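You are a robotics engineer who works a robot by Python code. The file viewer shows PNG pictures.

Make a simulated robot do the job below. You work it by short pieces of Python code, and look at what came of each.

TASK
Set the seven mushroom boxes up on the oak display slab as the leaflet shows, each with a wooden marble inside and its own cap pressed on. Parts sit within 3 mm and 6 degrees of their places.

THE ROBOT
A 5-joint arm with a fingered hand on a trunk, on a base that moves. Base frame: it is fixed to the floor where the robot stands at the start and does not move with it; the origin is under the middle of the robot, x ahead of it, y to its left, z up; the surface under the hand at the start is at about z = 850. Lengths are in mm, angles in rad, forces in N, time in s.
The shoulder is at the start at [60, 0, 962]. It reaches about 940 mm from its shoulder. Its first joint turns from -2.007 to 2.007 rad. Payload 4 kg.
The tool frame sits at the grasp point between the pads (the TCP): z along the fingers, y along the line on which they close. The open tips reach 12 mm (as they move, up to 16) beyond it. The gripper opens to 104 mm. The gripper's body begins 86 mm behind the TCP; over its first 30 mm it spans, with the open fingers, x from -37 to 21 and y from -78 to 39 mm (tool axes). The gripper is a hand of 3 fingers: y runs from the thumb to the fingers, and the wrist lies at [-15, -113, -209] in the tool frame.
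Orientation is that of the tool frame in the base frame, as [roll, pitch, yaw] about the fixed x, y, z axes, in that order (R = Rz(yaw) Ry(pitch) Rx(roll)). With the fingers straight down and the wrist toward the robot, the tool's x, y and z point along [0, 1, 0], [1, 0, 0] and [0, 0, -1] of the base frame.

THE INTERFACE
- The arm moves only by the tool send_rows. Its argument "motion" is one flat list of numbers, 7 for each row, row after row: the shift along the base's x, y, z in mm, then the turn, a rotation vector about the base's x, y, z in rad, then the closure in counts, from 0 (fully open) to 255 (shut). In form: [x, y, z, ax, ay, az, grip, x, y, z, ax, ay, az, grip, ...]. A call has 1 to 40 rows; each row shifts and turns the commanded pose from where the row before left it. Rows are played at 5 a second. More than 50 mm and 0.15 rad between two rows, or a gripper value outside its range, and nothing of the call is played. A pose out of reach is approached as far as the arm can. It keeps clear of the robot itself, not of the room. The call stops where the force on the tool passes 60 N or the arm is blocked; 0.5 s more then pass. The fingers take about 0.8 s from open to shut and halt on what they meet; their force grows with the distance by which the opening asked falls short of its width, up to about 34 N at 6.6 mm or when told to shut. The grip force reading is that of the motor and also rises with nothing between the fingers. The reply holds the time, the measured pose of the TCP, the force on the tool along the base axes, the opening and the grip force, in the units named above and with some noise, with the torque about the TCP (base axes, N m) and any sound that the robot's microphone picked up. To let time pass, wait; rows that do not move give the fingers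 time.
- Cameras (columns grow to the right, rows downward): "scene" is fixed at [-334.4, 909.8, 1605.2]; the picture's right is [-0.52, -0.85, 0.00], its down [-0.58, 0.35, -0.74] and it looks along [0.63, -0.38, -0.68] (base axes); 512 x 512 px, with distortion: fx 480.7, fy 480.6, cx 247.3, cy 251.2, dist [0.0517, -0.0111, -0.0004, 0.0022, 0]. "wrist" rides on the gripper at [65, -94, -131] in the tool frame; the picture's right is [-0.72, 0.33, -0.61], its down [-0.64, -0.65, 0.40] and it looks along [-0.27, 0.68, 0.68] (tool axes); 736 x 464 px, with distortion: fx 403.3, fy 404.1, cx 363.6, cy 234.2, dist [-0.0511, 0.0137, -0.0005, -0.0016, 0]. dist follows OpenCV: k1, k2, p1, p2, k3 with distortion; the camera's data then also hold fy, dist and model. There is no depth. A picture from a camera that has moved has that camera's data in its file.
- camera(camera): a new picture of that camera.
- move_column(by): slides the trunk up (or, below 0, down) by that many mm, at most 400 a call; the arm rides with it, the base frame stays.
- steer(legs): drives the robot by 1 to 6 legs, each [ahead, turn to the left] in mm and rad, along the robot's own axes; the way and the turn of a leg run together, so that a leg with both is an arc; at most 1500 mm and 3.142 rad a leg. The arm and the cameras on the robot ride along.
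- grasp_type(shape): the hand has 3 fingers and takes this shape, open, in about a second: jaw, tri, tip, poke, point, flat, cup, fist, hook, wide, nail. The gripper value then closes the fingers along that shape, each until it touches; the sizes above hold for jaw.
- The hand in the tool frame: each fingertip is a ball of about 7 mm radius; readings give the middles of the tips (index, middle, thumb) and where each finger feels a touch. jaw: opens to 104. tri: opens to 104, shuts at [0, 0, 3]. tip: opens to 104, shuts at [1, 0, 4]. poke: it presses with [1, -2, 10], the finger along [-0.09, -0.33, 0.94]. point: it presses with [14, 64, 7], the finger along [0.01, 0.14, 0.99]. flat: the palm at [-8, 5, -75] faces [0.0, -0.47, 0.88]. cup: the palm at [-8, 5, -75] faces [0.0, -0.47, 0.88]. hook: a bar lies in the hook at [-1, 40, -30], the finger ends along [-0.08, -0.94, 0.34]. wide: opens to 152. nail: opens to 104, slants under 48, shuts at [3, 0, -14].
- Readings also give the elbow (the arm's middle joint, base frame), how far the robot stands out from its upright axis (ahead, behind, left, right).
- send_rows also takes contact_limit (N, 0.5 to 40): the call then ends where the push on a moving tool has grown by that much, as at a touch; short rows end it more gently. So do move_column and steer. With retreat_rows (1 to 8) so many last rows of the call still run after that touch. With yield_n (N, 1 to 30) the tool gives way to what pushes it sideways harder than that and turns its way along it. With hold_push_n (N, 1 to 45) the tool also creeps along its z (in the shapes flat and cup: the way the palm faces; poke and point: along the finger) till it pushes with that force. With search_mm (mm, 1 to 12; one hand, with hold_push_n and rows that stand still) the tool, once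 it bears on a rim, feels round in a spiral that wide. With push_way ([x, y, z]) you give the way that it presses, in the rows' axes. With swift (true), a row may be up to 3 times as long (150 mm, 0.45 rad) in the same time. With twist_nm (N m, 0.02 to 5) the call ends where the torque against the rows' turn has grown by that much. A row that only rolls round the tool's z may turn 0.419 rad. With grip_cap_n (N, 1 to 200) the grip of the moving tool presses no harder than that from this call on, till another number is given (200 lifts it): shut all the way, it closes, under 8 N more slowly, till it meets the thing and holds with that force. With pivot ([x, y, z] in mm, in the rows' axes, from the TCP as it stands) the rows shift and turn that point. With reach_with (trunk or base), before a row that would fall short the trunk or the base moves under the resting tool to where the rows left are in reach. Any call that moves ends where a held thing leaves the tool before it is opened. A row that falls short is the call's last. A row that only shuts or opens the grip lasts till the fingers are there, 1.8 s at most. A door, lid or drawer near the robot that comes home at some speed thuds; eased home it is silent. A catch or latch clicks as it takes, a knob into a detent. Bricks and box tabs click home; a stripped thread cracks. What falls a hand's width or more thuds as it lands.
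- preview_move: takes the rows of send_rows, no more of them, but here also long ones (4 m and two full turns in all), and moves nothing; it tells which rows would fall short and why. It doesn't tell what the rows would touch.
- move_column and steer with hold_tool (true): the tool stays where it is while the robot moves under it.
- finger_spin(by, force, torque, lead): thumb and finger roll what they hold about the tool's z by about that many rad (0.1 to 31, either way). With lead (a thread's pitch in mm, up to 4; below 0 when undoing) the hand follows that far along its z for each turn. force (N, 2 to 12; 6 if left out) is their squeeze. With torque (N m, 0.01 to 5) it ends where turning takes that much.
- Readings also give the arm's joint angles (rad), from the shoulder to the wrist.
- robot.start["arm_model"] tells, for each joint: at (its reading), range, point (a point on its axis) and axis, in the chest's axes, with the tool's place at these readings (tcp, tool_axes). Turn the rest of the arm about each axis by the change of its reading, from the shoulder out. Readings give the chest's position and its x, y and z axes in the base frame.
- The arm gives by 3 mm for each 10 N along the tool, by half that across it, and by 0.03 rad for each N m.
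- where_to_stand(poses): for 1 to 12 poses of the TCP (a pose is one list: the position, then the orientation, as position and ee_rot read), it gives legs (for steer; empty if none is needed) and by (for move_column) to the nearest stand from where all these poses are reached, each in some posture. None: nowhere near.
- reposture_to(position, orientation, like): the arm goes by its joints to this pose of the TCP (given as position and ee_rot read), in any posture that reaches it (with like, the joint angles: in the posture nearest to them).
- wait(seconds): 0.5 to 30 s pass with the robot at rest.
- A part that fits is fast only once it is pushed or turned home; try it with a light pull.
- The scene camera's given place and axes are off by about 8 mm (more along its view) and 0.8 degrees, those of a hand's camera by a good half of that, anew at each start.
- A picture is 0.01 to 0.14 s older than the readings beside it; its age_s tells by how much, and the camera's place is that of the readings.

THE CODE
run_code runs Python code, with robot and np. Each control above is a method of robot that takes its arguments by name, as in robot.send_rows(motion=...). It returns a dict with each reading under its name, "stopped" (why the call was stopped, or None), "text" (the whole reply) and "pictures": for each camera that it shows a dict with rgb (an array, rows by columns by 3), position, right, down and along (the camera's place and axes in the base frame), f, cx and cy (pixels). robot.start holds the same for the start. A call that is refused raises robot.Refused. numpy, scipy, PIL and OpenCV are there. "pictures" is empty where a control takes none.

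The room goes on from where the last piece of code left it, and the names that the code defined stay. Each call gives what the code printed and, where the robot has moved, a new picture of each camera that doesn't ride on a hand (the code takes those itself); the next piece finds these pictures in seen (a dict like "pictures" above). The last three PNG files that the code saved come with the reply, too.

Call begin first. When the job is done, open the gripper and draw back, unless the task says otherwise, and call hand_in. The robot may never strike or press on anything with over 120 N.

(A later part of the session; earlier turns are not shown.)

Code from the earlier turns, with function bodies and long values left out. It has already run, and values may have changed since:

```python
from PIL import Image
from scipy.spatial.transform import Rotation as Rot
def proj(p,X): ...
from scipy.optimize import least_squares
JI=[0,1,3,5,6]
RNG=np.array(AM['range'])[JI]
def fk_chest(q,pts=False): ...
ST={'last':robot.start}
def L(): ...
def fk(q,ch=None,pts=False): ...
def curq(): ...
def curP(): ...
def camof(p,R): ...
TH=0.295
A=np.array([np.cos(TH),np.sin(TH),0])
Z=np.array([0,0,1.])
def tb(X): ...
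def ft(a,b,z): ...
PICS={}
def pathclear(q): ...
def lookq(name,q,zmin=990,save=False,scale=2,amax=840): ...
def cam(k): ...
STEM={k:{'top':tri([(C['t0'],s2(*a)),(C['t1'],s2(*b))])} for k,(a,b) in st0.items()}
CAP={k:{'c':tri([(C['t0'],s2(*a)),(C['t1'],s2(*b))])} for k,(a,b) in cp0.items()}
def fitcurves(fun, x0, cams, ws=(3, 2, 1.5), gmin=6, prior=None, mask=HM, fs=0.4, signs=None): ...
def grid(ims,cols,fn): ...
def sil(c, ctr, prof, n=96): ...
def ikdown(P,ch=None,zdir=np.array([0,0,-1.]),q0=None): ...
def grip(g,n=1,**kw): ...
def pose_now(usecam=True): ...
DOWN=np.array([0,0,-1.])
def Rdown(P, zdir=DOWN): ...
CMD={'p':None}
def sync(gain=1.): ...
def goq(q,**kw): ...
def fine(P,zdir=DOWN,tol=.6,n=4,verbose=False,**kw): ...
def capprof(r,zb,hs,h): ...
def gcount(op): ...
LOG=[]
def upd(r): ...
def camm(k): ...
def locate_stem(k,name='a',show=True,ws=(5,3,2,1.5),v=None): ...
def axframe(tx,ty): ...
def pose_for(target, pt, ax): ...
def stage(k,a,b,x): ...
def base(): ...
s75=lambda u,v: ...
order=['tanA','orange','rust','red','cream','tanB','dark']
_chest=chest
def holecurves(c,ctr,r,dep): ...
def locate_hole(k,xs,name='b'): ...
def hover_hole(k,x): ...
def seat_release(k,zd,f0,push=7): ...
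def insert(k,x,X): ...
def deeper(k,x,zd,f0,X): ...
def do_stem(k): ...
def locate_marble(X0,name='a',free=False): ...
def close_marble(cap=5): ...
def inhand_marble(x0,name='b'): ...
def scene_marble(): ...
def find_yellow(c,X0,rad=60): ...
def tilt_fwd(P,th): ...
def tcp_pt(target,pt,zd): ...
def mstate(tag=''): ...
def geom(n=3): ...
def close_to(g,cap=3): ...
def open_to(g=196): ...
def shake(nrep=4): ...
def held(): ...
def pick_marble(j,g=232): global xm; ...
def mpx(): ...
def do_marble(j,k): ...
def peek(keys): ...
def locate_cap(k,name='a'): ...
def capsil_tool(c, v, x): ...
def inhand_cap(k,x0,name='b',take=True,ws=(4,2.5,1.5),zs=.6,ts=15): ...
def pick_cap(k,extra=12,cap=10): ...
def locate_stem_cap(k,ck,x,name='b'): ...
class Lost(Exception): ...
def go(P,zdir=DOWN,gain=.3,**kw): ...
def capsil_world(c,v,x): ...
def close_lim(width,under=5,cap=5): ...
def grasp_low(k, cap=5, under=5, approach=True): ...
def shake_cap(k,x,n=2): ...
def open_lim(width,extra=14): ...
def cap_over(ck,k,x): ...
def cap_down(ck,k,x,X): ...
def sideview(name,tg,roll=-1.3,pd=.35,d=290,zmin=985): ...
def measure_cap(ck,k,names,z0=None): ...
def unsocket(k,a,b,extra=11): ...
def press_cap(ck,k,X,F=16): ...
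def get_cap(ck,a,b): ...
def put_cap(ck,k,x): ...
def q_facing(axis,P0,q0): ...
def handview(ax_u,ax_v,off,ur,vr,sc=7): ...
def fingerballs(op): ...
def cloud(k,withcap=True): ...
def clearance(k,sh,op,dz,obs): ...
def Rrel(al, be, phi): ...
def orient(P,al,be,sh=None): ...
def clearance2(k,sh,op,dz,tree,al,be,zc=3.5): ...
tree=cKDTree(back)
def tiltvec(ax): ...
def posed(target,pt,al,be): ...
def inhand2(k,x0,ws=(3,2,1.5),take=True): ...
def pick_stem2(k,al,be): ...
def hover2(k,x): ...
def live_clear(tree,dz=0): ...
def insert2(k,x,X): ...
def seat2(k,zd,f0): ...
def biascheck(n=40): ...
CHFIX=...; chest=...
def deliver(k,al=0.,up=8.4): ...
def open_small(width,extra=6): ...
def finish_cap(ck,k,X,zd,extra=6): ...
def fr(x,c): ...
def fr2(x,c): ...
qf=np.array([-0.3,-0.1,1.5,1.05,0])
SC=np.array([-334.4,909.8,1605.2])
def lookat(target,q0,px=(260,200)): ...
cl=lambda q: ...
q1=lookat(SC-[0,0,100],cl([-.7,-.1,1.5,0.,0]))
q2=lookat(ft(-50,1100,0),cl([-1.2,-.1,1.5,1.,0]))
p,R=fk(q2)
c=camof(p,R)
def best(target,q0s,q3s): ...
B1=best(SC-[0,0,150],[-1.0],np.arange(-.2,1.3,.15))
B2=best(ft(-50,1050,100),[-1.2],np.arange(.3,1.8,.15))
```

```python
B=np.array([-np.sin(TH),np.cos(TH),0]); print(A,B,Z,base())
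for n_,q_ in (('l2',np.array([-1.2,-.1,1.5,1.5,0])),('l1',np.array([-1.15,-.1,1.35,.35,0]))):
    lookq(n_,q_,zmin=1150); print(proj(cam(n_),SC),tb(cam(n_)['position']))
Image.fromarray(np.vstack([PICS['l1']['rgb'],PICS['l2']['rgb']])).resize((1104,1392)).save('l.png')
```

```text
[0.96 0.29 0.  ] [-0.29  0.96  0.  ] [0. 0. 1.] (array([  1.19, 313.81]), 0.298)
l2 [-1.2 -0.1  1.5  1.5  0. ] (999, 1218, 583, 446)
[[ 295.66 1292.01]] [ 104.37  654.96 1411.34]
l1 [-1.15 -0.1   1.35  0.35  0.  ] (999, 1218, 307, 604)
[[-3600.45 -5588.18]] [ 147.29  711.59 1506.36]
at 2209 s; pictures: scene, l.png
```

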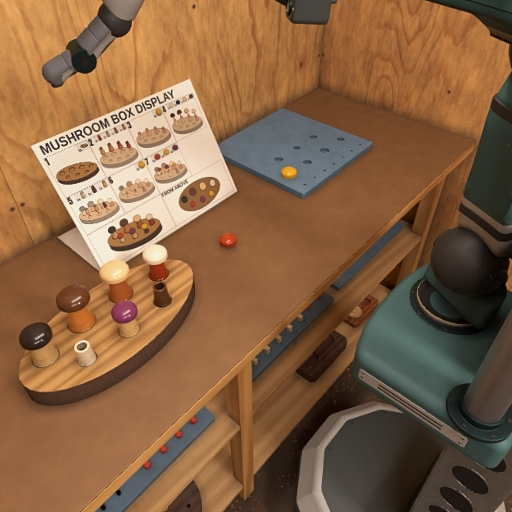

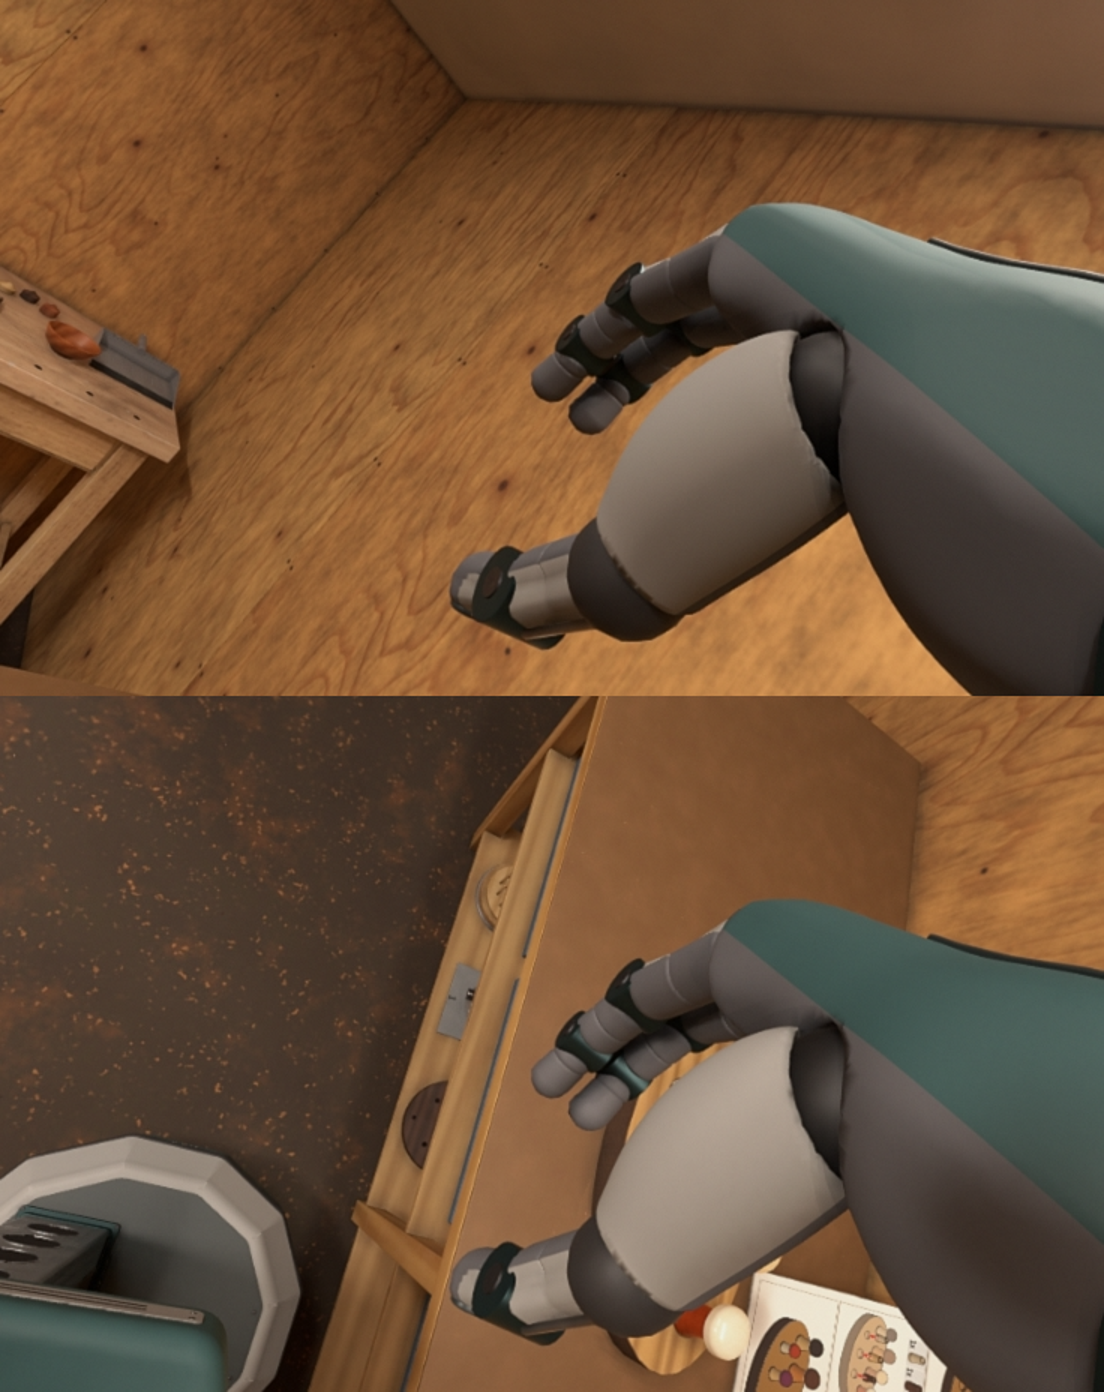

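```python
qd=np.array([0.7,-0.1,1.5,1.05,0]); print(pathclear(qd)); goq(qd)
def drive_to(lat):
    def leg(a,t):
        r=upd(robot.steer(legs=[[float(a),float(t)]])); print(base(),r['stopped'])
        if r['stopped']: raise Lost(r['stopped'])
    (d,l),h=base(); leg(-70-d,0)
    leg(0,TH+np.pi/2-base()[1]); leg(lat-base()[0][1],0); leg(0,TH-base()[1])
    if abs(TH-base()[1])>.02: leg(0,TH-base()[1])
    leg(0-base()[0][0],0); upd(robot.wait(seconds=1))
    x_,y_,h=L()['robot x, y, heading']; CHFIX['c']=np.array([x_,y_,1051.8]); CHFIX['R']=Rot.from_rotvec([0,0,h]).as_matrix(); CMD['p']=None
    print(CHFIX,_chest())
drive_to(480)
```

```text
(999, 1274, 649, -43)
(array([-72.82, 313.41]), 0.299) None
(array([-68.52, 314.51]), 1.873) None
(array([-70.71, 478.95]), 1.873) None
(array([-69.13, 479.3 ]), 0.315) None
(array([-72.09, 478.53]), 0.295) None
(array([ -2.91, 475.38]), 0.291) None
{'c': array([-141.1,  453.9, 1051.8]), 'R': array([[ 0.96, -0.29,  0.  ],
       [ 0.29,  0.96,  0.  ],
       [ 0.  ,  0.  ,  1.  ]])} (array([-138.6,  457.5, 1052.2]), array([[ 0.96, -0.29,  0.  ],
       [ 0.29,  0.96,  0.  ],
       [ 0.  ,  0.  ,  1.  ]]))
at 2229 s; pictures: scene
```

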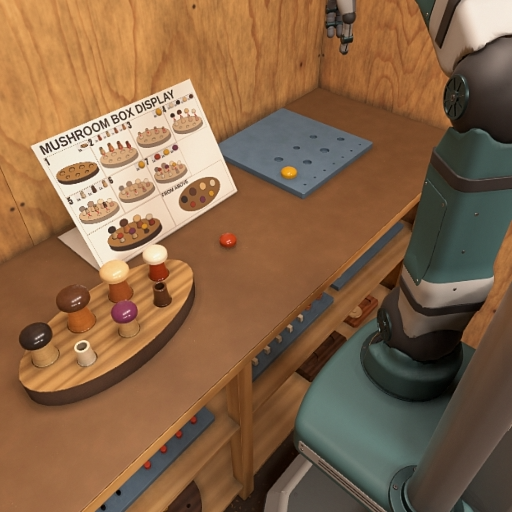

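```python
n0=len(LOG)
goq(qf); q=ikdown(ft(480,475,1080))[0]; print(pathclear(q)); goq(q); sync()
def recal(n0):
    D=[];C=[]
    for e in LOG[n0:]:
        D.append(np.array(e['position'])-fk(np.array(e['joint angles'])[JI])[0]); C.append(e['chest position']+e['robot x, y, heading'])
    print('read-fk',np.mean(D,0),np.std(D,0),len(D),'chest',np.mean(C,0),CHFIX['c']); return np.array(D)
for P_ in (ft(480,300,1060),ft(560,200,1000),ft(520,450,1000),ft(470,620,1040),ft(470,780,1040)):
    go(P_,step=40); upd(robot.wait(seconds=.6)); c_=robot.camera(camera='wrist')['pictures']['wrist']; pf,Rf=fk(curq())
    print(tb(P_),'read-fk',curP()-pf,'cam-fk',np.array(c_['position'])-camof(pf,Rf)['position'],L()['chest position'],L()['robot x, y, heading'],np.array(L()['chest axes'])[0])
D=recal(n0+1)
```

```text
(220, 1070, 589, 444)
[ 480.  300. 1060.] read-fk [ 1.56  4.94 -0.19] cam-fk [3.01 5.23 0.24] [-138.6, 457.5, 1052.2] [-141.1, 453.9, 0.291] [0.96 0.29 0.  ]
[ 560.  200. 1000.] read-fk [ 1.97  3.71 -0.18] cam-fk [ 2.3   2.86 -0.45] [-138.5, 457.5, 1052.2] [-141.1, 453.9, 0.291] [0.96 0.29 0.  ]
[ 520.  450. 1000.] read-fk [ 1.85  5.14 -0.84] cam-fk [2.39 4.56 0.23] [-138.6, 457.5, 1052.2] [-141.1, 453.9, 0.291] [0.96 0.29 0.  ]
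[ 470.  620. 1040.] read-fk [ 2.2   4.77 -1.22] cam-fk [ 3.97  3.98 -0.28] [-138.6, 457.6, 1052.2] [-141.1, 453.9, 0.291] [0.96 0.29 0.  ]
[ 470.  780. 1040.] read-fk [2.31 4.58 0.38] cam-fk [3.08 4.45 0.04] [-138.6, 457.6, 1052.2] [-141.1, 453.9, 0.291] [0.96 0.29 0.  ]
read-fk [ 2.02  4.61 -0.36] [0.28 0.74 0.69] 11 chest [-138.58  457.53 1052.2  -141.1   453.9     0.29] [-141.1  453.9 1051.8]
at 2247 s; pictures: scene
```

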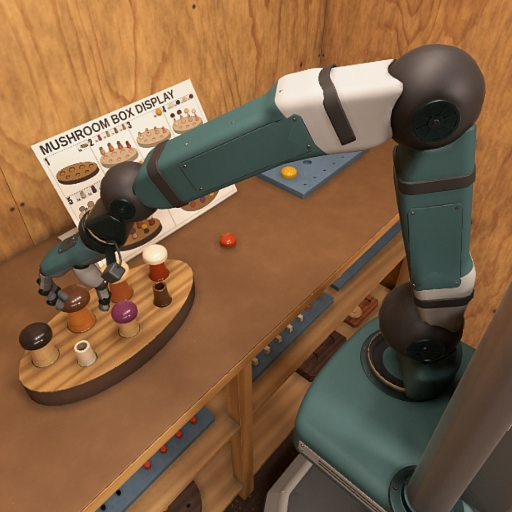

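```python
def refit(n0):
    E=[(np.array(e['position']),fk_chest(np.array(e['joint angles'])[JI],False)[0]) for e in LOG[n0:]]
    cr,Rr=_chest(); h0=np.arctan2(Rr[1,0],Rr[0,0])
    def f(x):
        R_=Rot.from_rotvec([0,0,x[3]/1000]).as_matrix()
        return np.r_[np.concatenate([x[:3]+R_@b-a for a,b in E]),(x[:3]-cr)*1.2,(x[3]-h0*1000)*1.]
    o=least_squares(f,np.r_[cr,h0*1000]); x=o.x; print('chest',x,'read',cr,h0,'rms',o.fun.std())
    CHFIX['c']=x[:3]; CHFIX['R']=Rot.from_rotvec([0,0,x[3]/1000]).as_matrix(); CMD['p']=None
refit(n0+1); sync()
ims=[]
grip(gcount(56),2,grip_cap_n=6)
for k_ in ('cream','dark'):
    T=tcp_pt(STEM[k_]['top']+[0,0,62],np.array([-3,1,7.]),DOWN); go(np.r_[T[:2],1030]); go(T); upd(robot.wait(seconds=.6)); print(live_clear(tree))
    X,ok,im=locate_stem(k_); ims.append(im); go(np.r_[T[:2],1030])
print([[round(clearance2('dark',tb(chest()[0])[:2]+[60,0],2*CAP['yellow']['r']+ex,7.5,tree,0,0),1) for ex in (0,6,12)]])
grid(ims,2,'a.png')
```

```text
chest [-138.96  458.19 1051.53  291.49] read [-138.6  457.6 1052.2] 0.2917345740353971 rms 0.6197073272944088
32.8
locate cream shift [ 0.53 -0.14] e 0.17 n 143
34.9
locate dark shift [-0.44  0.05] e 0.24 n 135
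[[np.float64(13.0), np.float64(10.9), np.float64(8.5)]]
at 2254 s; pictures: scene, a.png
```

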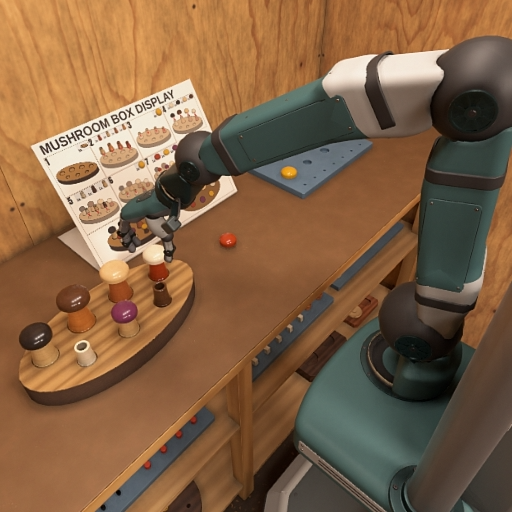

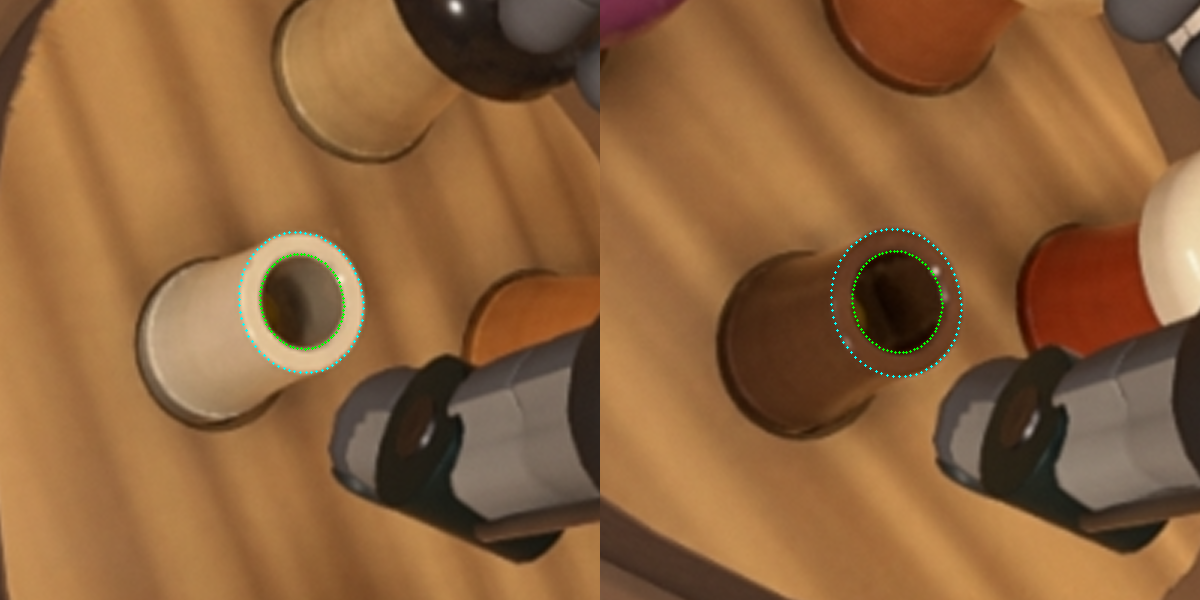

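```python
def unsocket(k,a,b,extra=11):
    v=CAP[k]; ims=[]
    grip(gcount(2*v['r']+extra),2,grip_cap_n=6)
    xc=np.array([-2.6,1.0,11.2]); T=tcp_pt(v['c'],xc,DOWN); rad=Rdown(T)[0][:,1]*[1,1,0]
    if tb(CMD['p'])[1]>450: go(ft(520,300,1030),step=40)
    go(np.r_[(T-14*rad)[:2],990],step=40); go(T-10*rad+[0,0,45]); upd(robot.wait(seconds=.5))
    X,ok,im=locate_cap(k); ims.append(im)
    print('free r',fitcurves(lambda x,c:[sil(c,x[:2],capprof(x[2],v['c'][2],v['hs'],v['h']))],np.r_[X[:2],v['r']],[camm('a')],ws=(4,2.5,1.5),gmin=4))
    if not ok: return False,ims
    X=(2*X+v['c'])/3; T=tcp_pt(X,xc,DOWN)
    fine(T+[0,0,27],tol=.9,n=1); r=fine(T+[0,0,4],tol=.7,n=2,contact_limit=3,step=5)
    if r['stopped']: return False,ims
    r=go(CMD['p']-[0,0,8],step=.8,ease=False,contact_limit=2,gain=0); go(CMD['p']+[0,0,.7],gain=0); upd(robot.wait(seconds=.5)); p,R=pose_now(); x0=np.r_[R.T@(X-p),0,0]; print('cap in tool',x0[:3],L().get('touch'))
    if x0[2]>12.9: print('TOO HIGH'); return False,ims
    close_lim(2*v['r'],10,6)
    if not held(): print('not closed'); return False,ims
    go(CMD['p']+[0,0,11],step=3,gain=0); x,im=inhand_cap(k,x0); ims.append(im)
    if not held() or abs(x[3:]).max()>90: print('BAD HOLD'); ST['x']=x; return False,ims
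    T=tcp_pt(ft(a,b,874.6),x[:3],DOWN); go(np.r_[T[:2],CMD['p'][2]],step=12,gain=0)
    r=go(T-[0,0,3],step=1.2,ease=False,contact_limit=2,gain=0); p,R=pose_now(); c=p+R@x[:3]; print('set down at',tb(c))
    open_lim(2*v['r']); go(CMD['p']+[0,0,30],step=10); v['c']=np.r_[c[:2],874.6]
    return True,ims
x,ims=get_cap('yellow',574,43); print(x); grid(ims,2,'c.png')
```

```text
cap yellow shift [0.29 0.88] e 0.12 n 88
free r (array([549.75, 258.08,  21.13]), np.float64(0.13135863266139614), 90)
STOP stopped in row 9: the force on the tool changed by as much as was asked; the commanded pose now lies on the row's line, as far along as the tool got
cap in tool [-2.12  0.7  11.81] None
closed: open 37.1 gf 6.0 F [-0.2, 0.2, 0.9] tips [[5.7, 25.8, 3.9], [-10.7, 27.6, 4.5], [0.1, -25.0, 2.5]] [[3.9, 22.4, 5.1], [-9.2, 21.0, 5.1], [0.2, -19.4, 5.4]]
in hand yellow [-1.8   0.13 12.14] tilt [-0.34  1.03] e 0.14 46 | touch centre [-3.76  0.78] z [5.9 5.8 6.4] open 35.7 gf 6.3
STOP stopped in row 6: the force on the tool changed by as much as was asked; the commanded pose now lies on the row's line, as far along as the tool got
set down at [573.73  42.52 876.18]
cap yellow shift [ 0.4  -0.81] e 0.07 n 77
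cap in tool [-1.42  1.14  7.09] None
closed: open 38.0 gf 5.7 F [0.5, -0.2, 0.5] tips [[6.0, 25.5, 3.8], [-11.8, 27.8, 4.1], [-1.0, -25.9, 2.5]] [[3.8, 21.0, 2.9], [-9.4, 20.9, 2.4], [-0.6, -20.2, 1.7]]
in hand yellow [-2.88  2.13  6.82] tilt [-0.26  0.02] e 0.09 35 | touch centre [-2.63  0.86] z [2.9 2.4 1.7] open 38.0 gf 5.7
in hand yellow [-2.36  1.84  6.51] tilt [-0.45 -0.52] e 0.11 34 | touch centre [-0.56  0.62] z [3.9 1.8 2.2] open 37.4 gf 6.4
in hand yellow [-2.25  1.92  6.57] tilt [-0.23  1.42] e 0.1 35 | touch centre [-4.26  1.38] z [3.8 2.5 2.7] open 36.1 gf 6.5
     2296.0 [[7.8, 25.0, 3.7], [-10.9, 27.1, 4.7], [-0.3, -24.9, 3.2]]
in hand yellow [-2.54  1.51  6.44] tilt [-0.33 -0.94] e 0.1 34 | touch centre [0.51 0.75] z [4.2 3.5 1.5] open 35.7 gf 6.1
     2300.4 [[5.7, 25.5, 3.8], [-10.6, 25.2, 3.1], [0.1, -26.1, 3.0]]
[ -2.54   1.51   6.44  -5.77 -16.37]
at 2300 s; pictures: scene, c.png
```

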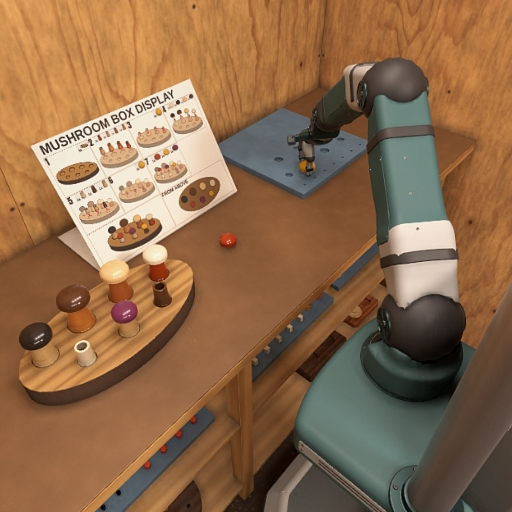

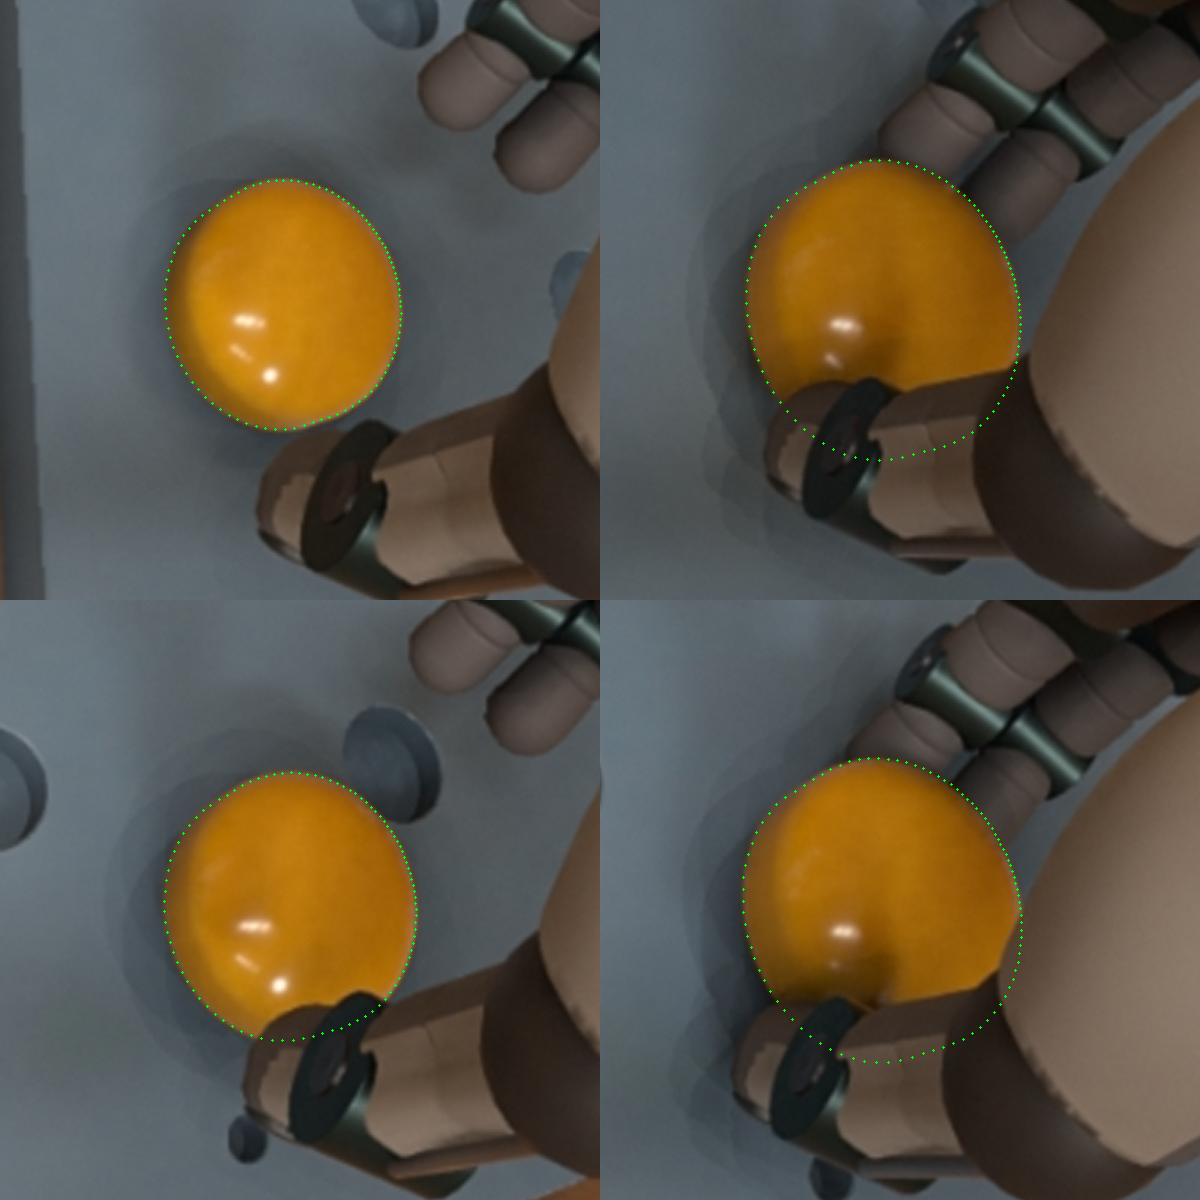

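```python
ck,k='yellow','dark'
_inhand_cap=inhand_cap; ZF={'z':6.8}
def inhand_cap(k,x0,**kw):
    x0=np.array(x0,float)
    if ZF['z'] is not None: x0[2]=ZF['z']
    return _inhand_cap(k,x0,**kw)
x,X,ims=cap_over(ck,k,x)
if x is not None:
    print('X-top',X-STEM[k]['top'])
    x,zd,f0,d,im=cap_down(ck,k,x,X); ims.append(im); ST.update(x=x,X=X,zd=zd,f0=f0); print('clear',live_clear(tree),L()['touch'])
grid(ims,3,'c.png')
```

```text
in hand yellow [-2.95  1.9   6.69] tilt [-0.56 -0.21] e 0.12 36 | touch centre [-0.57  0.9 ] z [3.9 3.4 2. ] open 36.0 gf 5.8
locate dark shift [ 0.36 -0.6 ] e 0.36 n 127
locate dark shift [ 0.29 -0.8 ] e 0.25 n 109
in hand yellow [-2.64  2.03  6.97] tilt [-0.39  0.62] e 0.11 34 | touch centre [-2.43  0.46] z [4.  2.9 2.7] open 35.2 gf 5.9
X-top [ 0.33 -0.7   0.  ]
in hand yellow [-2.58  1.64  6.51] tilt [-0.74  0.51] e 0.1 34 | touch centre [-2.48  0.53] z [3.9 2.7 2.9] open 35.2 gf 6.6
cap - rim [-0.65  0.35 10.08]
STOP stopped in row 13: the force on the tool changed by as much as was asked; the commanded pose now lies on the row's line, as far along as the tool got
cap - rim [-0.89  0.27  0.06] F [ 0.16 -0.16  0.9 ] M [0.01, -0.02, 0.0]
in hand yellow [-3.17  3.18  6.7 ] tilt [-3.91  0.5 ] e 0.07 32 | touch centre [-3.06  1.38] z [4.  3.  1.6] open 35.2 gf 5.7
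clear 14.8 [[3.8, 21.2, 4.0], [-8.4, 21.2, 3.0], [0.0, -18.8, 1.6]]
at 2329 s; pictures: scene, c.png
```

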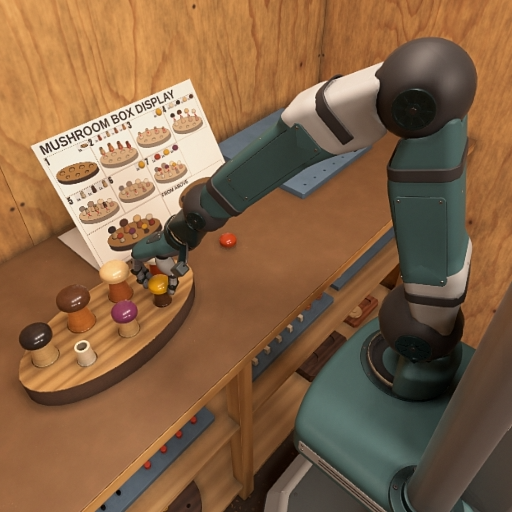

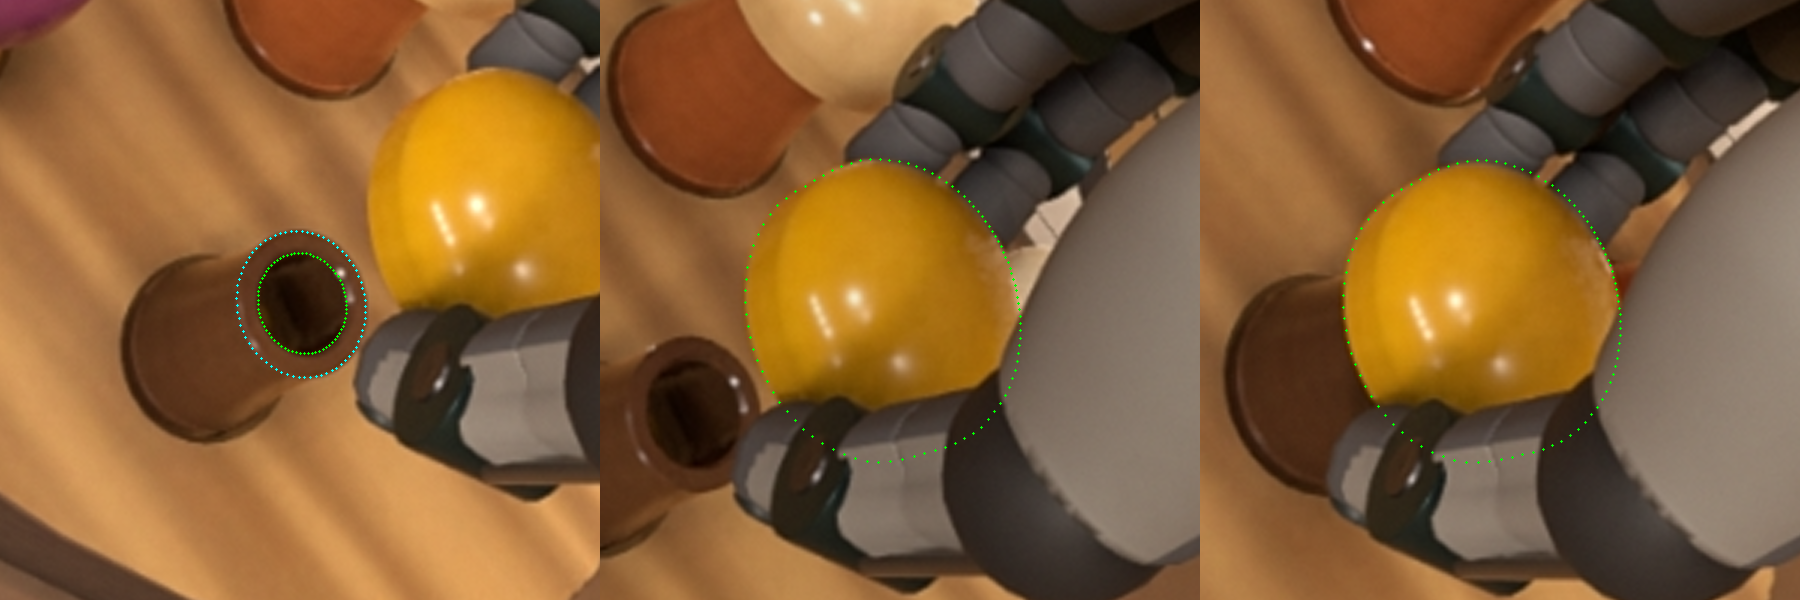

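```python
finish_cap(ck,k,X,zd,extra=8); print([ (e['t'],e.get('heard')) for e in LOG[-40:] if e.get('heard')])
```

```text
[t=2331.1] {'heard': 'snap'}
opened 49.3 [[5.9, 31.8, 3.9], [-11.0, 32.8, 4.4], [-0.6, -33.5, 3.0]] None clear 10.4
STOP stopped in row 9: the force on the tool changed by as much as was asked; the commanded pose now lies on the row's line, as far along as the tool got
 contact z-T 1.6 [-0.69 -0.13  1.26]
  z-T 1.3 [-1.18 -0.5   6.8 ]
  z-T 1.0 [-1.79 -1.38 13.5 ]
  z-T 0.9 [-3.59 -0.69 17.67]
[(2331.1, 'snap')]
at 2356 s; pictures: scene
```

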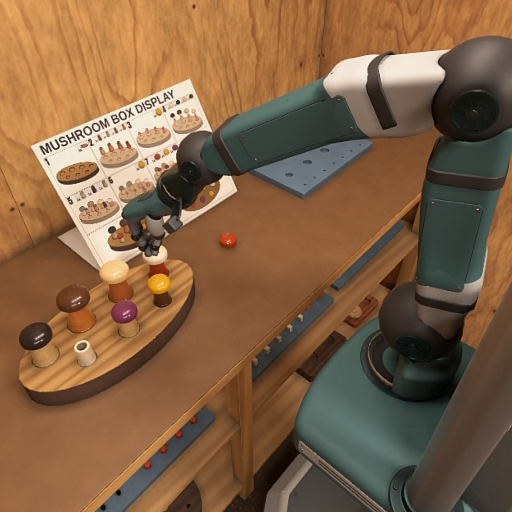

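```python
print([tb(STEM[k_]['top']).round(1) for k_ in order])
for dep in (0,-40):
    print(dep,[(lat,round(clearance2('cream',(60+dep,lat),2*20-1+0,7.,tree,0,0),1),round(clearance2('cream',(60+dep,lat),2*20+5,7.,tree,0,0),1)) for lat in range(560,830,20)])
ch=(ft(0,760,1051.8),Rot.from_rotvec([0,0,TH]).as_matrix())
for P_ in (ft(545,385,863),ft(545,470,1005),ft(485,800,1005),ft(485,800,938),ft(480,760,1080)): print(ikdown(P_,ch))
```

```text
[array([546.9, 844.9, 946.5]), array([565.1, 758.7, 954.7]), array([567.6, 667.5, 950.9]), array([554.6, 581.1, 942.8]), array([488.8, 799.5, 931.4]), array([484.5, 711.1, 939.5]), array([493.4, 624. , 935.4])]
0 [(560, np.float64(3.7), np.float64(2.0)), (580, np.float64(4.0), np.float64(1.7)), (600, np.float64(3.9), np.float64(1.6)), (620, np.float64(3.6), np.float64(1.4)), (640, np.float64(3.6), np.float64(1.6)), (660, np.float64(3.8), np.float64(1.6)), (680, np.float64(3.9), np.float64(2.0)), (700, np.float64(4.4), np.float64(2.4)), (720, np.float64(4.8), np.float64(3.1)), (740, np.float64(5.5), np.float64(3.9)), (760, np.float64(6.0), np.float64(4.7)), (780, np.float64(4.7), np.float64(3.6)), (800, np.float64(3.7), np.float64(2.4)), (820, np.float64(2.7), np.float64(1.4))]
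-40 [(560, np.float64(4.0), np.float64(1.7)), (580, np.float64(3.9), np.float64(1.6)), (600, np.float64(3.7), np.float64(1.4)), (620, np.float64(3.6), np.float64(1.5)), (640, np.float64(3.8), np.float64(1.6)), (660, np.float64(3.8), np.float64(1.8)), (680, np.float64(4.1), np.float64(2.2)), (700, np.float64(4.5), np.float64(2.6)), (720, np.float64(5.0), np.float64(3.3)), (740, np.float64(5.6), np.float64(4.0)), (760, np.float64(5.9), np.float64(4.8)), (780, np.float64(4.6), np.float64(3.6)), (800, np.float64(3.7), np.float64(2.4)), (820, np.float64(2.8), np.float64(1.6))]
(array([ 0.68,  0.63,  1.76,  0.11, -0.  ]), np.float64(3.8186570387002337e-13))
(array([ 0.57,  0.28,  1.84,  0.37, -0.  ]), np.float64(2.4100985066510725e-13))
(array([-0.06, -0.1 ,  2.3 ,  0.29, -0.  ]), np.float64(1.5701317605131245e-13))
(array([-0.06,  0.04,  2.38,  0.07, -0.  ]), np.float64(8.472947653140682e-12))
(array([ 0.04, -0.21,  2.18,  0.53, -0.  ]), np.float64(4.278651759602028e-13))
at 2356 s; pictures: none, as the robot has not moved
```

```python
grip(gcount(54),2,grip_cap_n=6)
go(ft(470,560,1080)); print(pathclear(qf)); goq(qf); goq(qd)
drive_to(753)
cr,Rr=_chest(); CHFIX['c']=cr-[0,0,.4]; CHFIX['R']=Rot.from_rotvec([0,0,np.arctan2(Rr[1,0],Rr[0,0])]).as_matrix(); print(tb(cr))
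```

```text
(227, 1068, 584, 544)
(array([-64.69, 475.03]), 0.289) None
(array([-61.72, 478.93]), 1.881) None
(array([-72.24, 759.72]), 1.874) None
(array([-67.93, 759.46]), 0.285) None
(array([ -1.55, 756.74]), 0.285) None
{'c': array([-221.6,  723.5, 1051.8]), 'R': array([[ 0.96, -0.28,  0.  ],
       [ 0.28,  0.96,  0.  ],
       [ 0.  ,  0.  ,  1.  ]])} (array([-222.9,  725.5, 1051.5]), array([[ 0.96, -0.28,  0.  ],
       [ 0.28,  0.96,  0.  ],
       [ 0.  ,  0.  ,  1.  ]]))
[  -2.34  758.97 1051.5 ]
at 2379 s; pictures: scene
```

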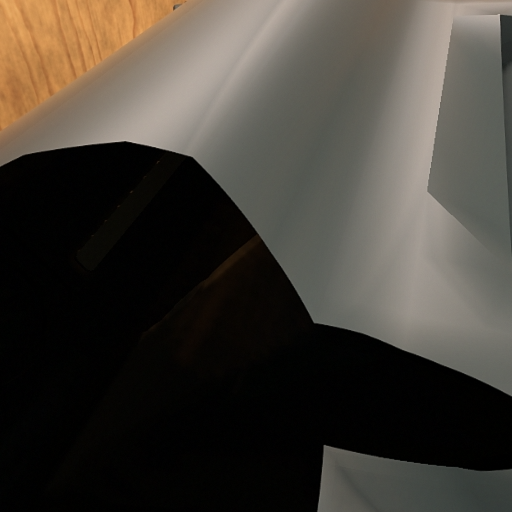

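```python
print(tb(L()['elbow']),tb(SC),L()['stands out'],L()['wrist_force'],curq())
o=fk(curq(),pts=True); print(tb(o[2]))
for P_ in (ft(545,385,863),ft(545,470,1005),ft(485,800,1005),ft(485,800,938),ft(480,600,1080)):
    q_=ikdown(P_)[0]; o=fk(q_,pts=True); print(q_,tb(o[2][2]),np.linalg.norm(o[2]-SC,axis=1).min())
print([(e['t'],e['stopped'],e.get('heard'),e['wrist_force']) for e in LOG[-8:]])
```

```text
[  55.09  756.04 1393.6 ] [ -55.44  967.72 1605.2 ] [482.0, 286.0, 326.0, 344.0] [0.2, 0.1, -0.1] [ 0.69 -0.1   1.5   1.05  0.01]
[[  57.66  758.22  951.2 ]
 [  57.58  758.18 1051.2 ]
 [  58.61  757.35 1392.55]
 [ 320.58  536.39 1490.96]
 [ 354.68  507.54 1437.1 ]]
[ 0.67  0.63  1.76  0.11 -0.  ] [ 235.91  614.52 1304.34] 547.863244518633
[ 0.55  0.28  1.84  0.38 -0.  ] [ 167.59  689.1  1366.87] 429.1550879097201
[-0.07 -0.09  2.29  0.3  -0.  ] [  64.03  758.55 1392.49] 321.36174473335234
[-0.07  0.05  2.37  0.08 -0.  ] [ 110.08  761.41 1388.48] 341.9494686713911
[ 0.38 -0.12  2.09  0.53 -0.  ] [  53.61  759.82 1392.52] 316.76946474702567
[(2362.0, None, None, [0.0, 0.8, -0.1]), (2365.0, None, None, [-0.3, 0.0, -0.9]), (2366.2, None, None, [0.2, 0.1, 0.0]), (2370.3, None, None, [0.6, 0.2, -0.1]), (2372.3, None, None, [-0.7, 0.2, 0.1]), (2376.6, None, None, [0.5, 0.6, -0.1]), (2378.0, None, None, [0.3, 0.3, 0.2]), (2379.0, None, None, [0.2, 0.1, -0.1])]
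at 2379 s; pictures: none, as the robot has not moved
```

```python
n0=len(LOG)
q=ikdown(ft(480,560,1080))[0]; print(pathclear(q)); goq(q); sync()
for P_ in (ft(530,400,1040),ft(500,480,1030),ft(470,620,1040),ft(470,790,1040)):
    go(P_,step=40); upd(robot.wait(seconds=.6))
refit(n0+1); sync()
k_='cream'; T=tcp_pt(STEM[k_]['top']+[0,0,64],np.array([-3,1,7.]),DOWN); go(np.r_[T[:2],1030]); go(T); upd(robot.wait(seconds=.6)); print(live_clear(tree))
X,ok,im=locate_stem(k_); go(np.r_[T[:2],1030])
print([round(clearance2('cream',tb(chest()[0])[:2]+[60,0],40+ex,7,tree,0,0),1) for ex in (-1,5,8)])
Image.fromarray(PICS['a']['rgb']).resize((1472,928)).save('w.png'); grid([im],1,'a.png')
```

```text
(224, 1070, 557, 400)
chest [-223.99  725.02 1051.29  283.63] read [-222.9  725.5 1051.5] 0.28420610120523365 rms 0.7666599556828056
36.8
locate cream shift [ 0.18 -0.  ] e 0.21 n 144
[np.float64(6.1), np.float64(4.7), np.float64(4.0)]
at 2392 s; pictures: scene, w.png, a.png
```

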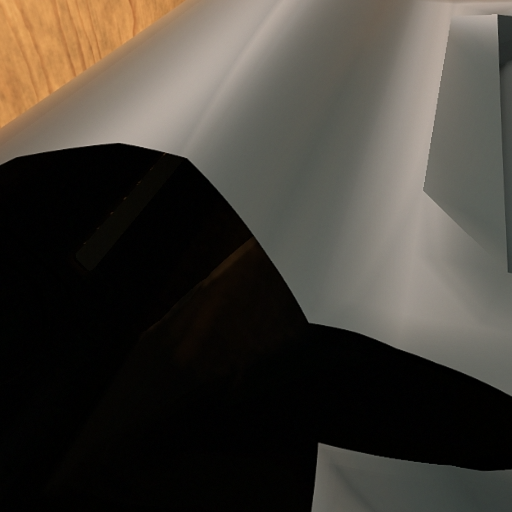

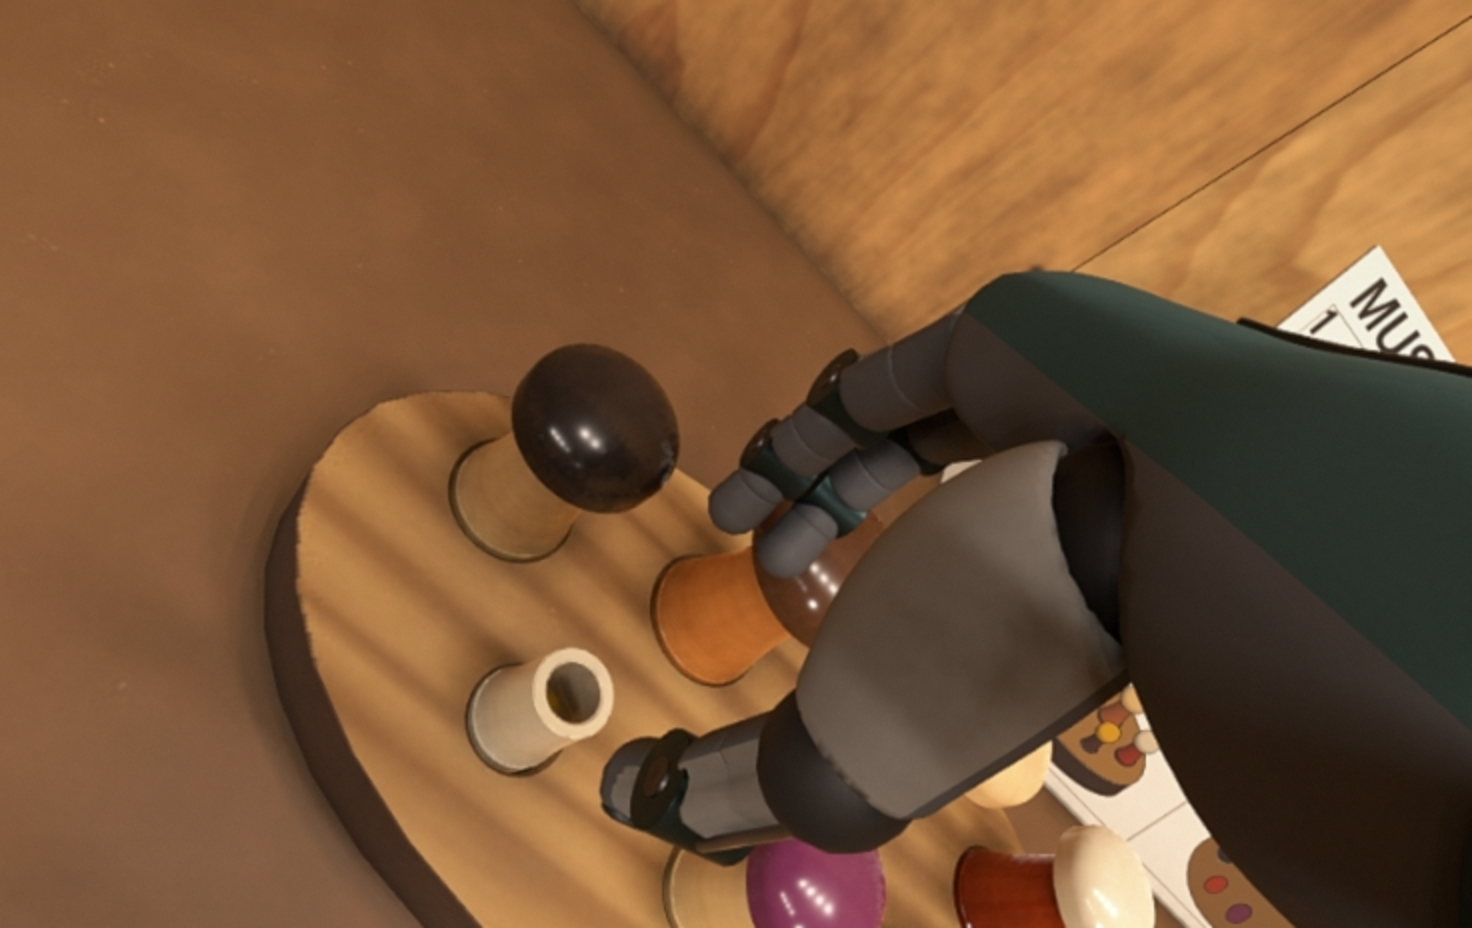

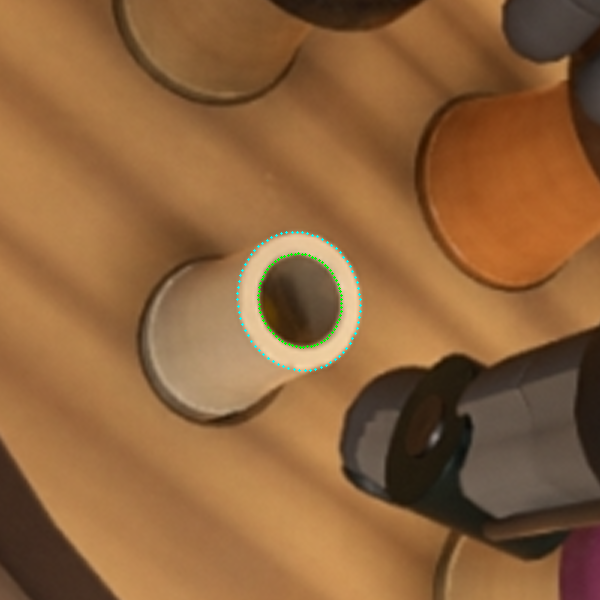

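```python
go(ft(505,470,1030),step=40)
ZF['z']=None
x,ims=grasp_low('red',cap=6,under=10,approach=True)
if x is not None:
    ZF['z']=6.8
    x,i2=shake_cap('red',x,1); ims+=i2[-1:]
print(x); grid(ims,2,'c.png')
```

```text
cap red shift [-0.19 -0.01] e 0.14 n 89
cap in tool [-2.88  0.88  6.86] None
closed: open 35.0 gf 5.2 F [1.1, 0.5, -0.1] tips [[5.4, 25.5, 4.1], [-10.8, 24.6, 4.0], [-0.1, -23.3, 3.0]] [[3.5, 20.0, 3.9], [-9.1, 19.4, 3.2], [0.2, -16.9, 2.3]]
in hand red [-4.79  4.78 10.03] tilt [0.08 0.54] e 0.16 34 | touch centre [-3.12  1.46] z [3.9 3.2 2.3] open 35.0 gf 5.2
in hand red [-3.84  3.17  7.8 ] tilt [0.08 0.24] e 0.12 34 | touch centre [-1.2   1.62] z [3.  2.4 2.3] open 34.2 gf 6.1
in hand red [-4.32  3.75  8.82] tilt [0.2  0.38] e 0.11 31 | touch centre [-1.44  2.  ] z [3.2 3.3 2.2] open 33.5 gf 6.4
     2415.8 [[6.3, 24.2, 3.8], [-10.8, 24.6, 4.0], [-0.1, -23.3, 3.0]]
[-4.32  3.75  8.82  3.58  6.63]
at 2416 s; pictures: scene, c.png
```

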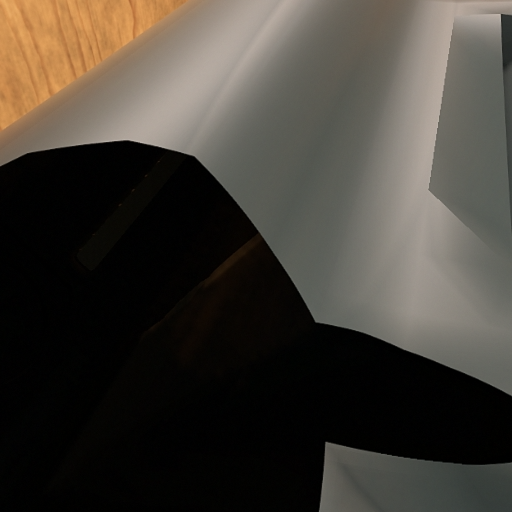

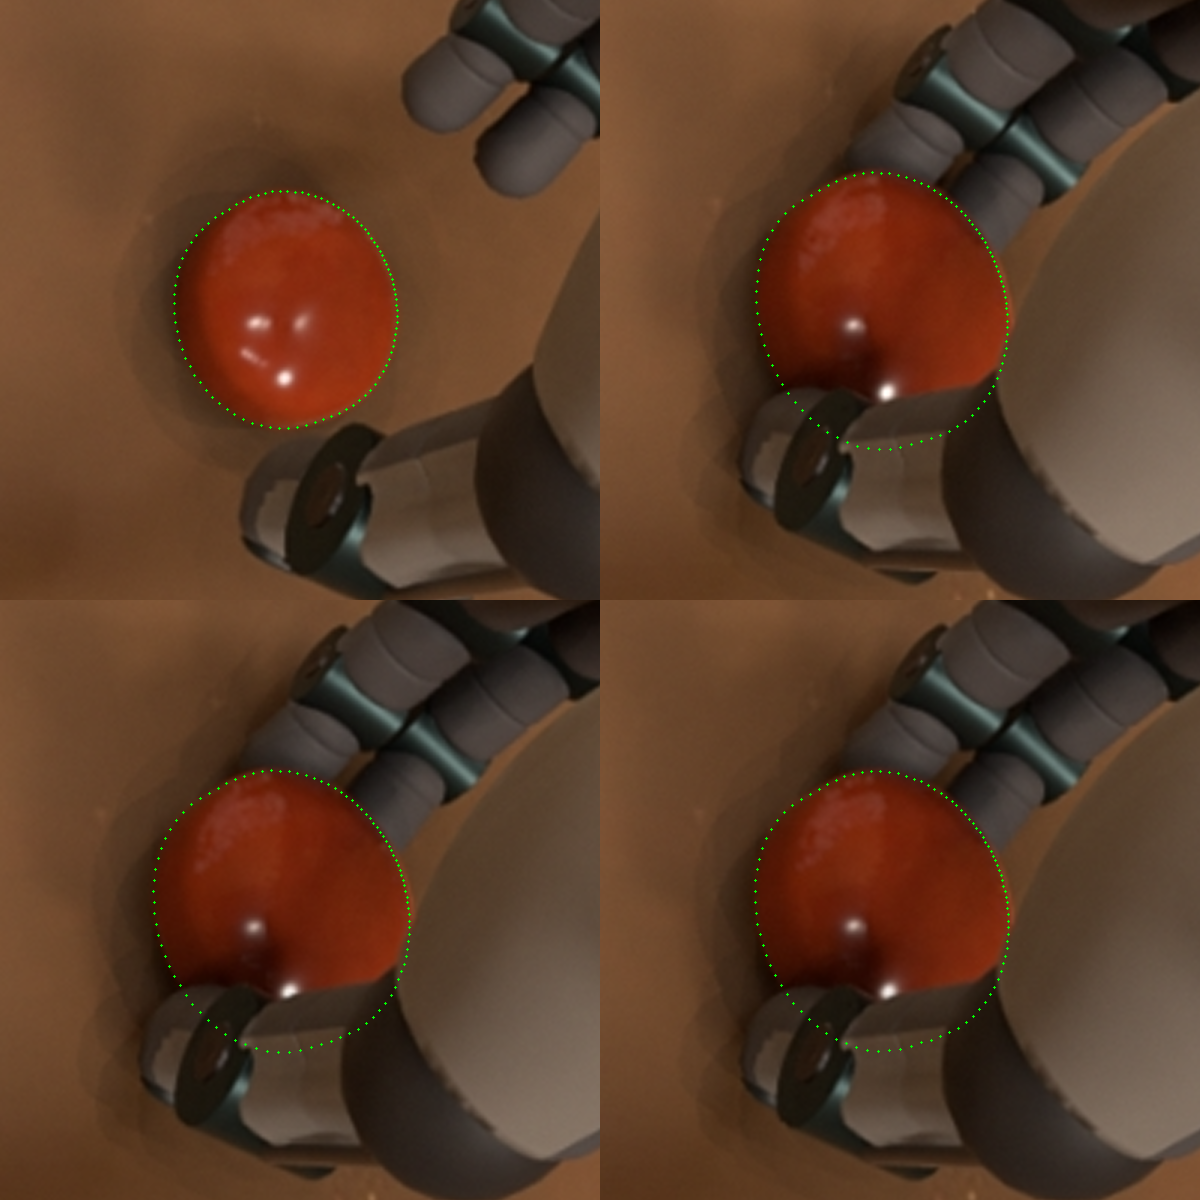

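```python
ck,k='red','cream'; CAP['red']['r']=19.8
def inhand_cap(k,x0,**kw):
    x0=np.array(x0,float); x0[2]=6.9
    return _inhand_cap(k,x0,zs=.08,**kw)
x=np.array([-3.3,2.2,6.9,0,0]); v=STEM[k]; ims=[]
go(np.r_[CMD['p'][:2],900],step=12); go(ft(535,430,915),step=18,gain=0); x,im=inhand_cap(ck,x)
T,zd=pose_for(v['top']+[0,0,60],x[:3],axframe(*x[3:]*.5)[:,2]); rad=Rdown(T)[0][:,1]*[1,1,0]
go(ft(520,470,1003),zd,step=15,gain=0); go(np.r_[T[:2],1003],zd,step=18)
Xs=[]
for dd in (np.array([0,0,0]),np.array([0,0,-8])+3*rad):
    go(T+dd,zd,step=12); upd(robot.wait(seconds=.5)); X,ok,im=locate_stem_cap(k,ck,x); ims.append(im); print(live_clear(tree))
    if ok: Xs.append(X)
    x,im=inhand_cap(ck,x,take=True)
ims.append(im); X=np.mean(Xs,0); print(X-v['top'],held())
grid(ims,3,'c.png')
```

```text
in hand red [-3.51  2.36  6.9 ] tilt [0.87 0.23] e 0.1 33 | touch centre [-2.5   1.56] z [3.2 2.7 2. ] open 33.5 gf 5.9
locate cream shift [ 1.05 -0.15] e 0.19 n 143
37.2
in hand red [-3.81  2.51  6.9 ] tilt [ 0.79 -1.9 ] e 0.11 33 | touch centre [-5.21  1.73] z [2.8 3.4 2.2] open 33.4 gf 6.5
locate cream shift [1.19 0.23] e 0.2 n 134
29.6
in hand red [-3.84  2.55  6.9 ] tilt [ 0.75 -2.09] e 0.14 33 | touch centre [-4.74  1.7 ] z [3.2 3.6 1.8] open 33.4 gf 5.7
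[1.12 0.04 0.  ] True
at 2429 s; pictures: scene, c.png
```

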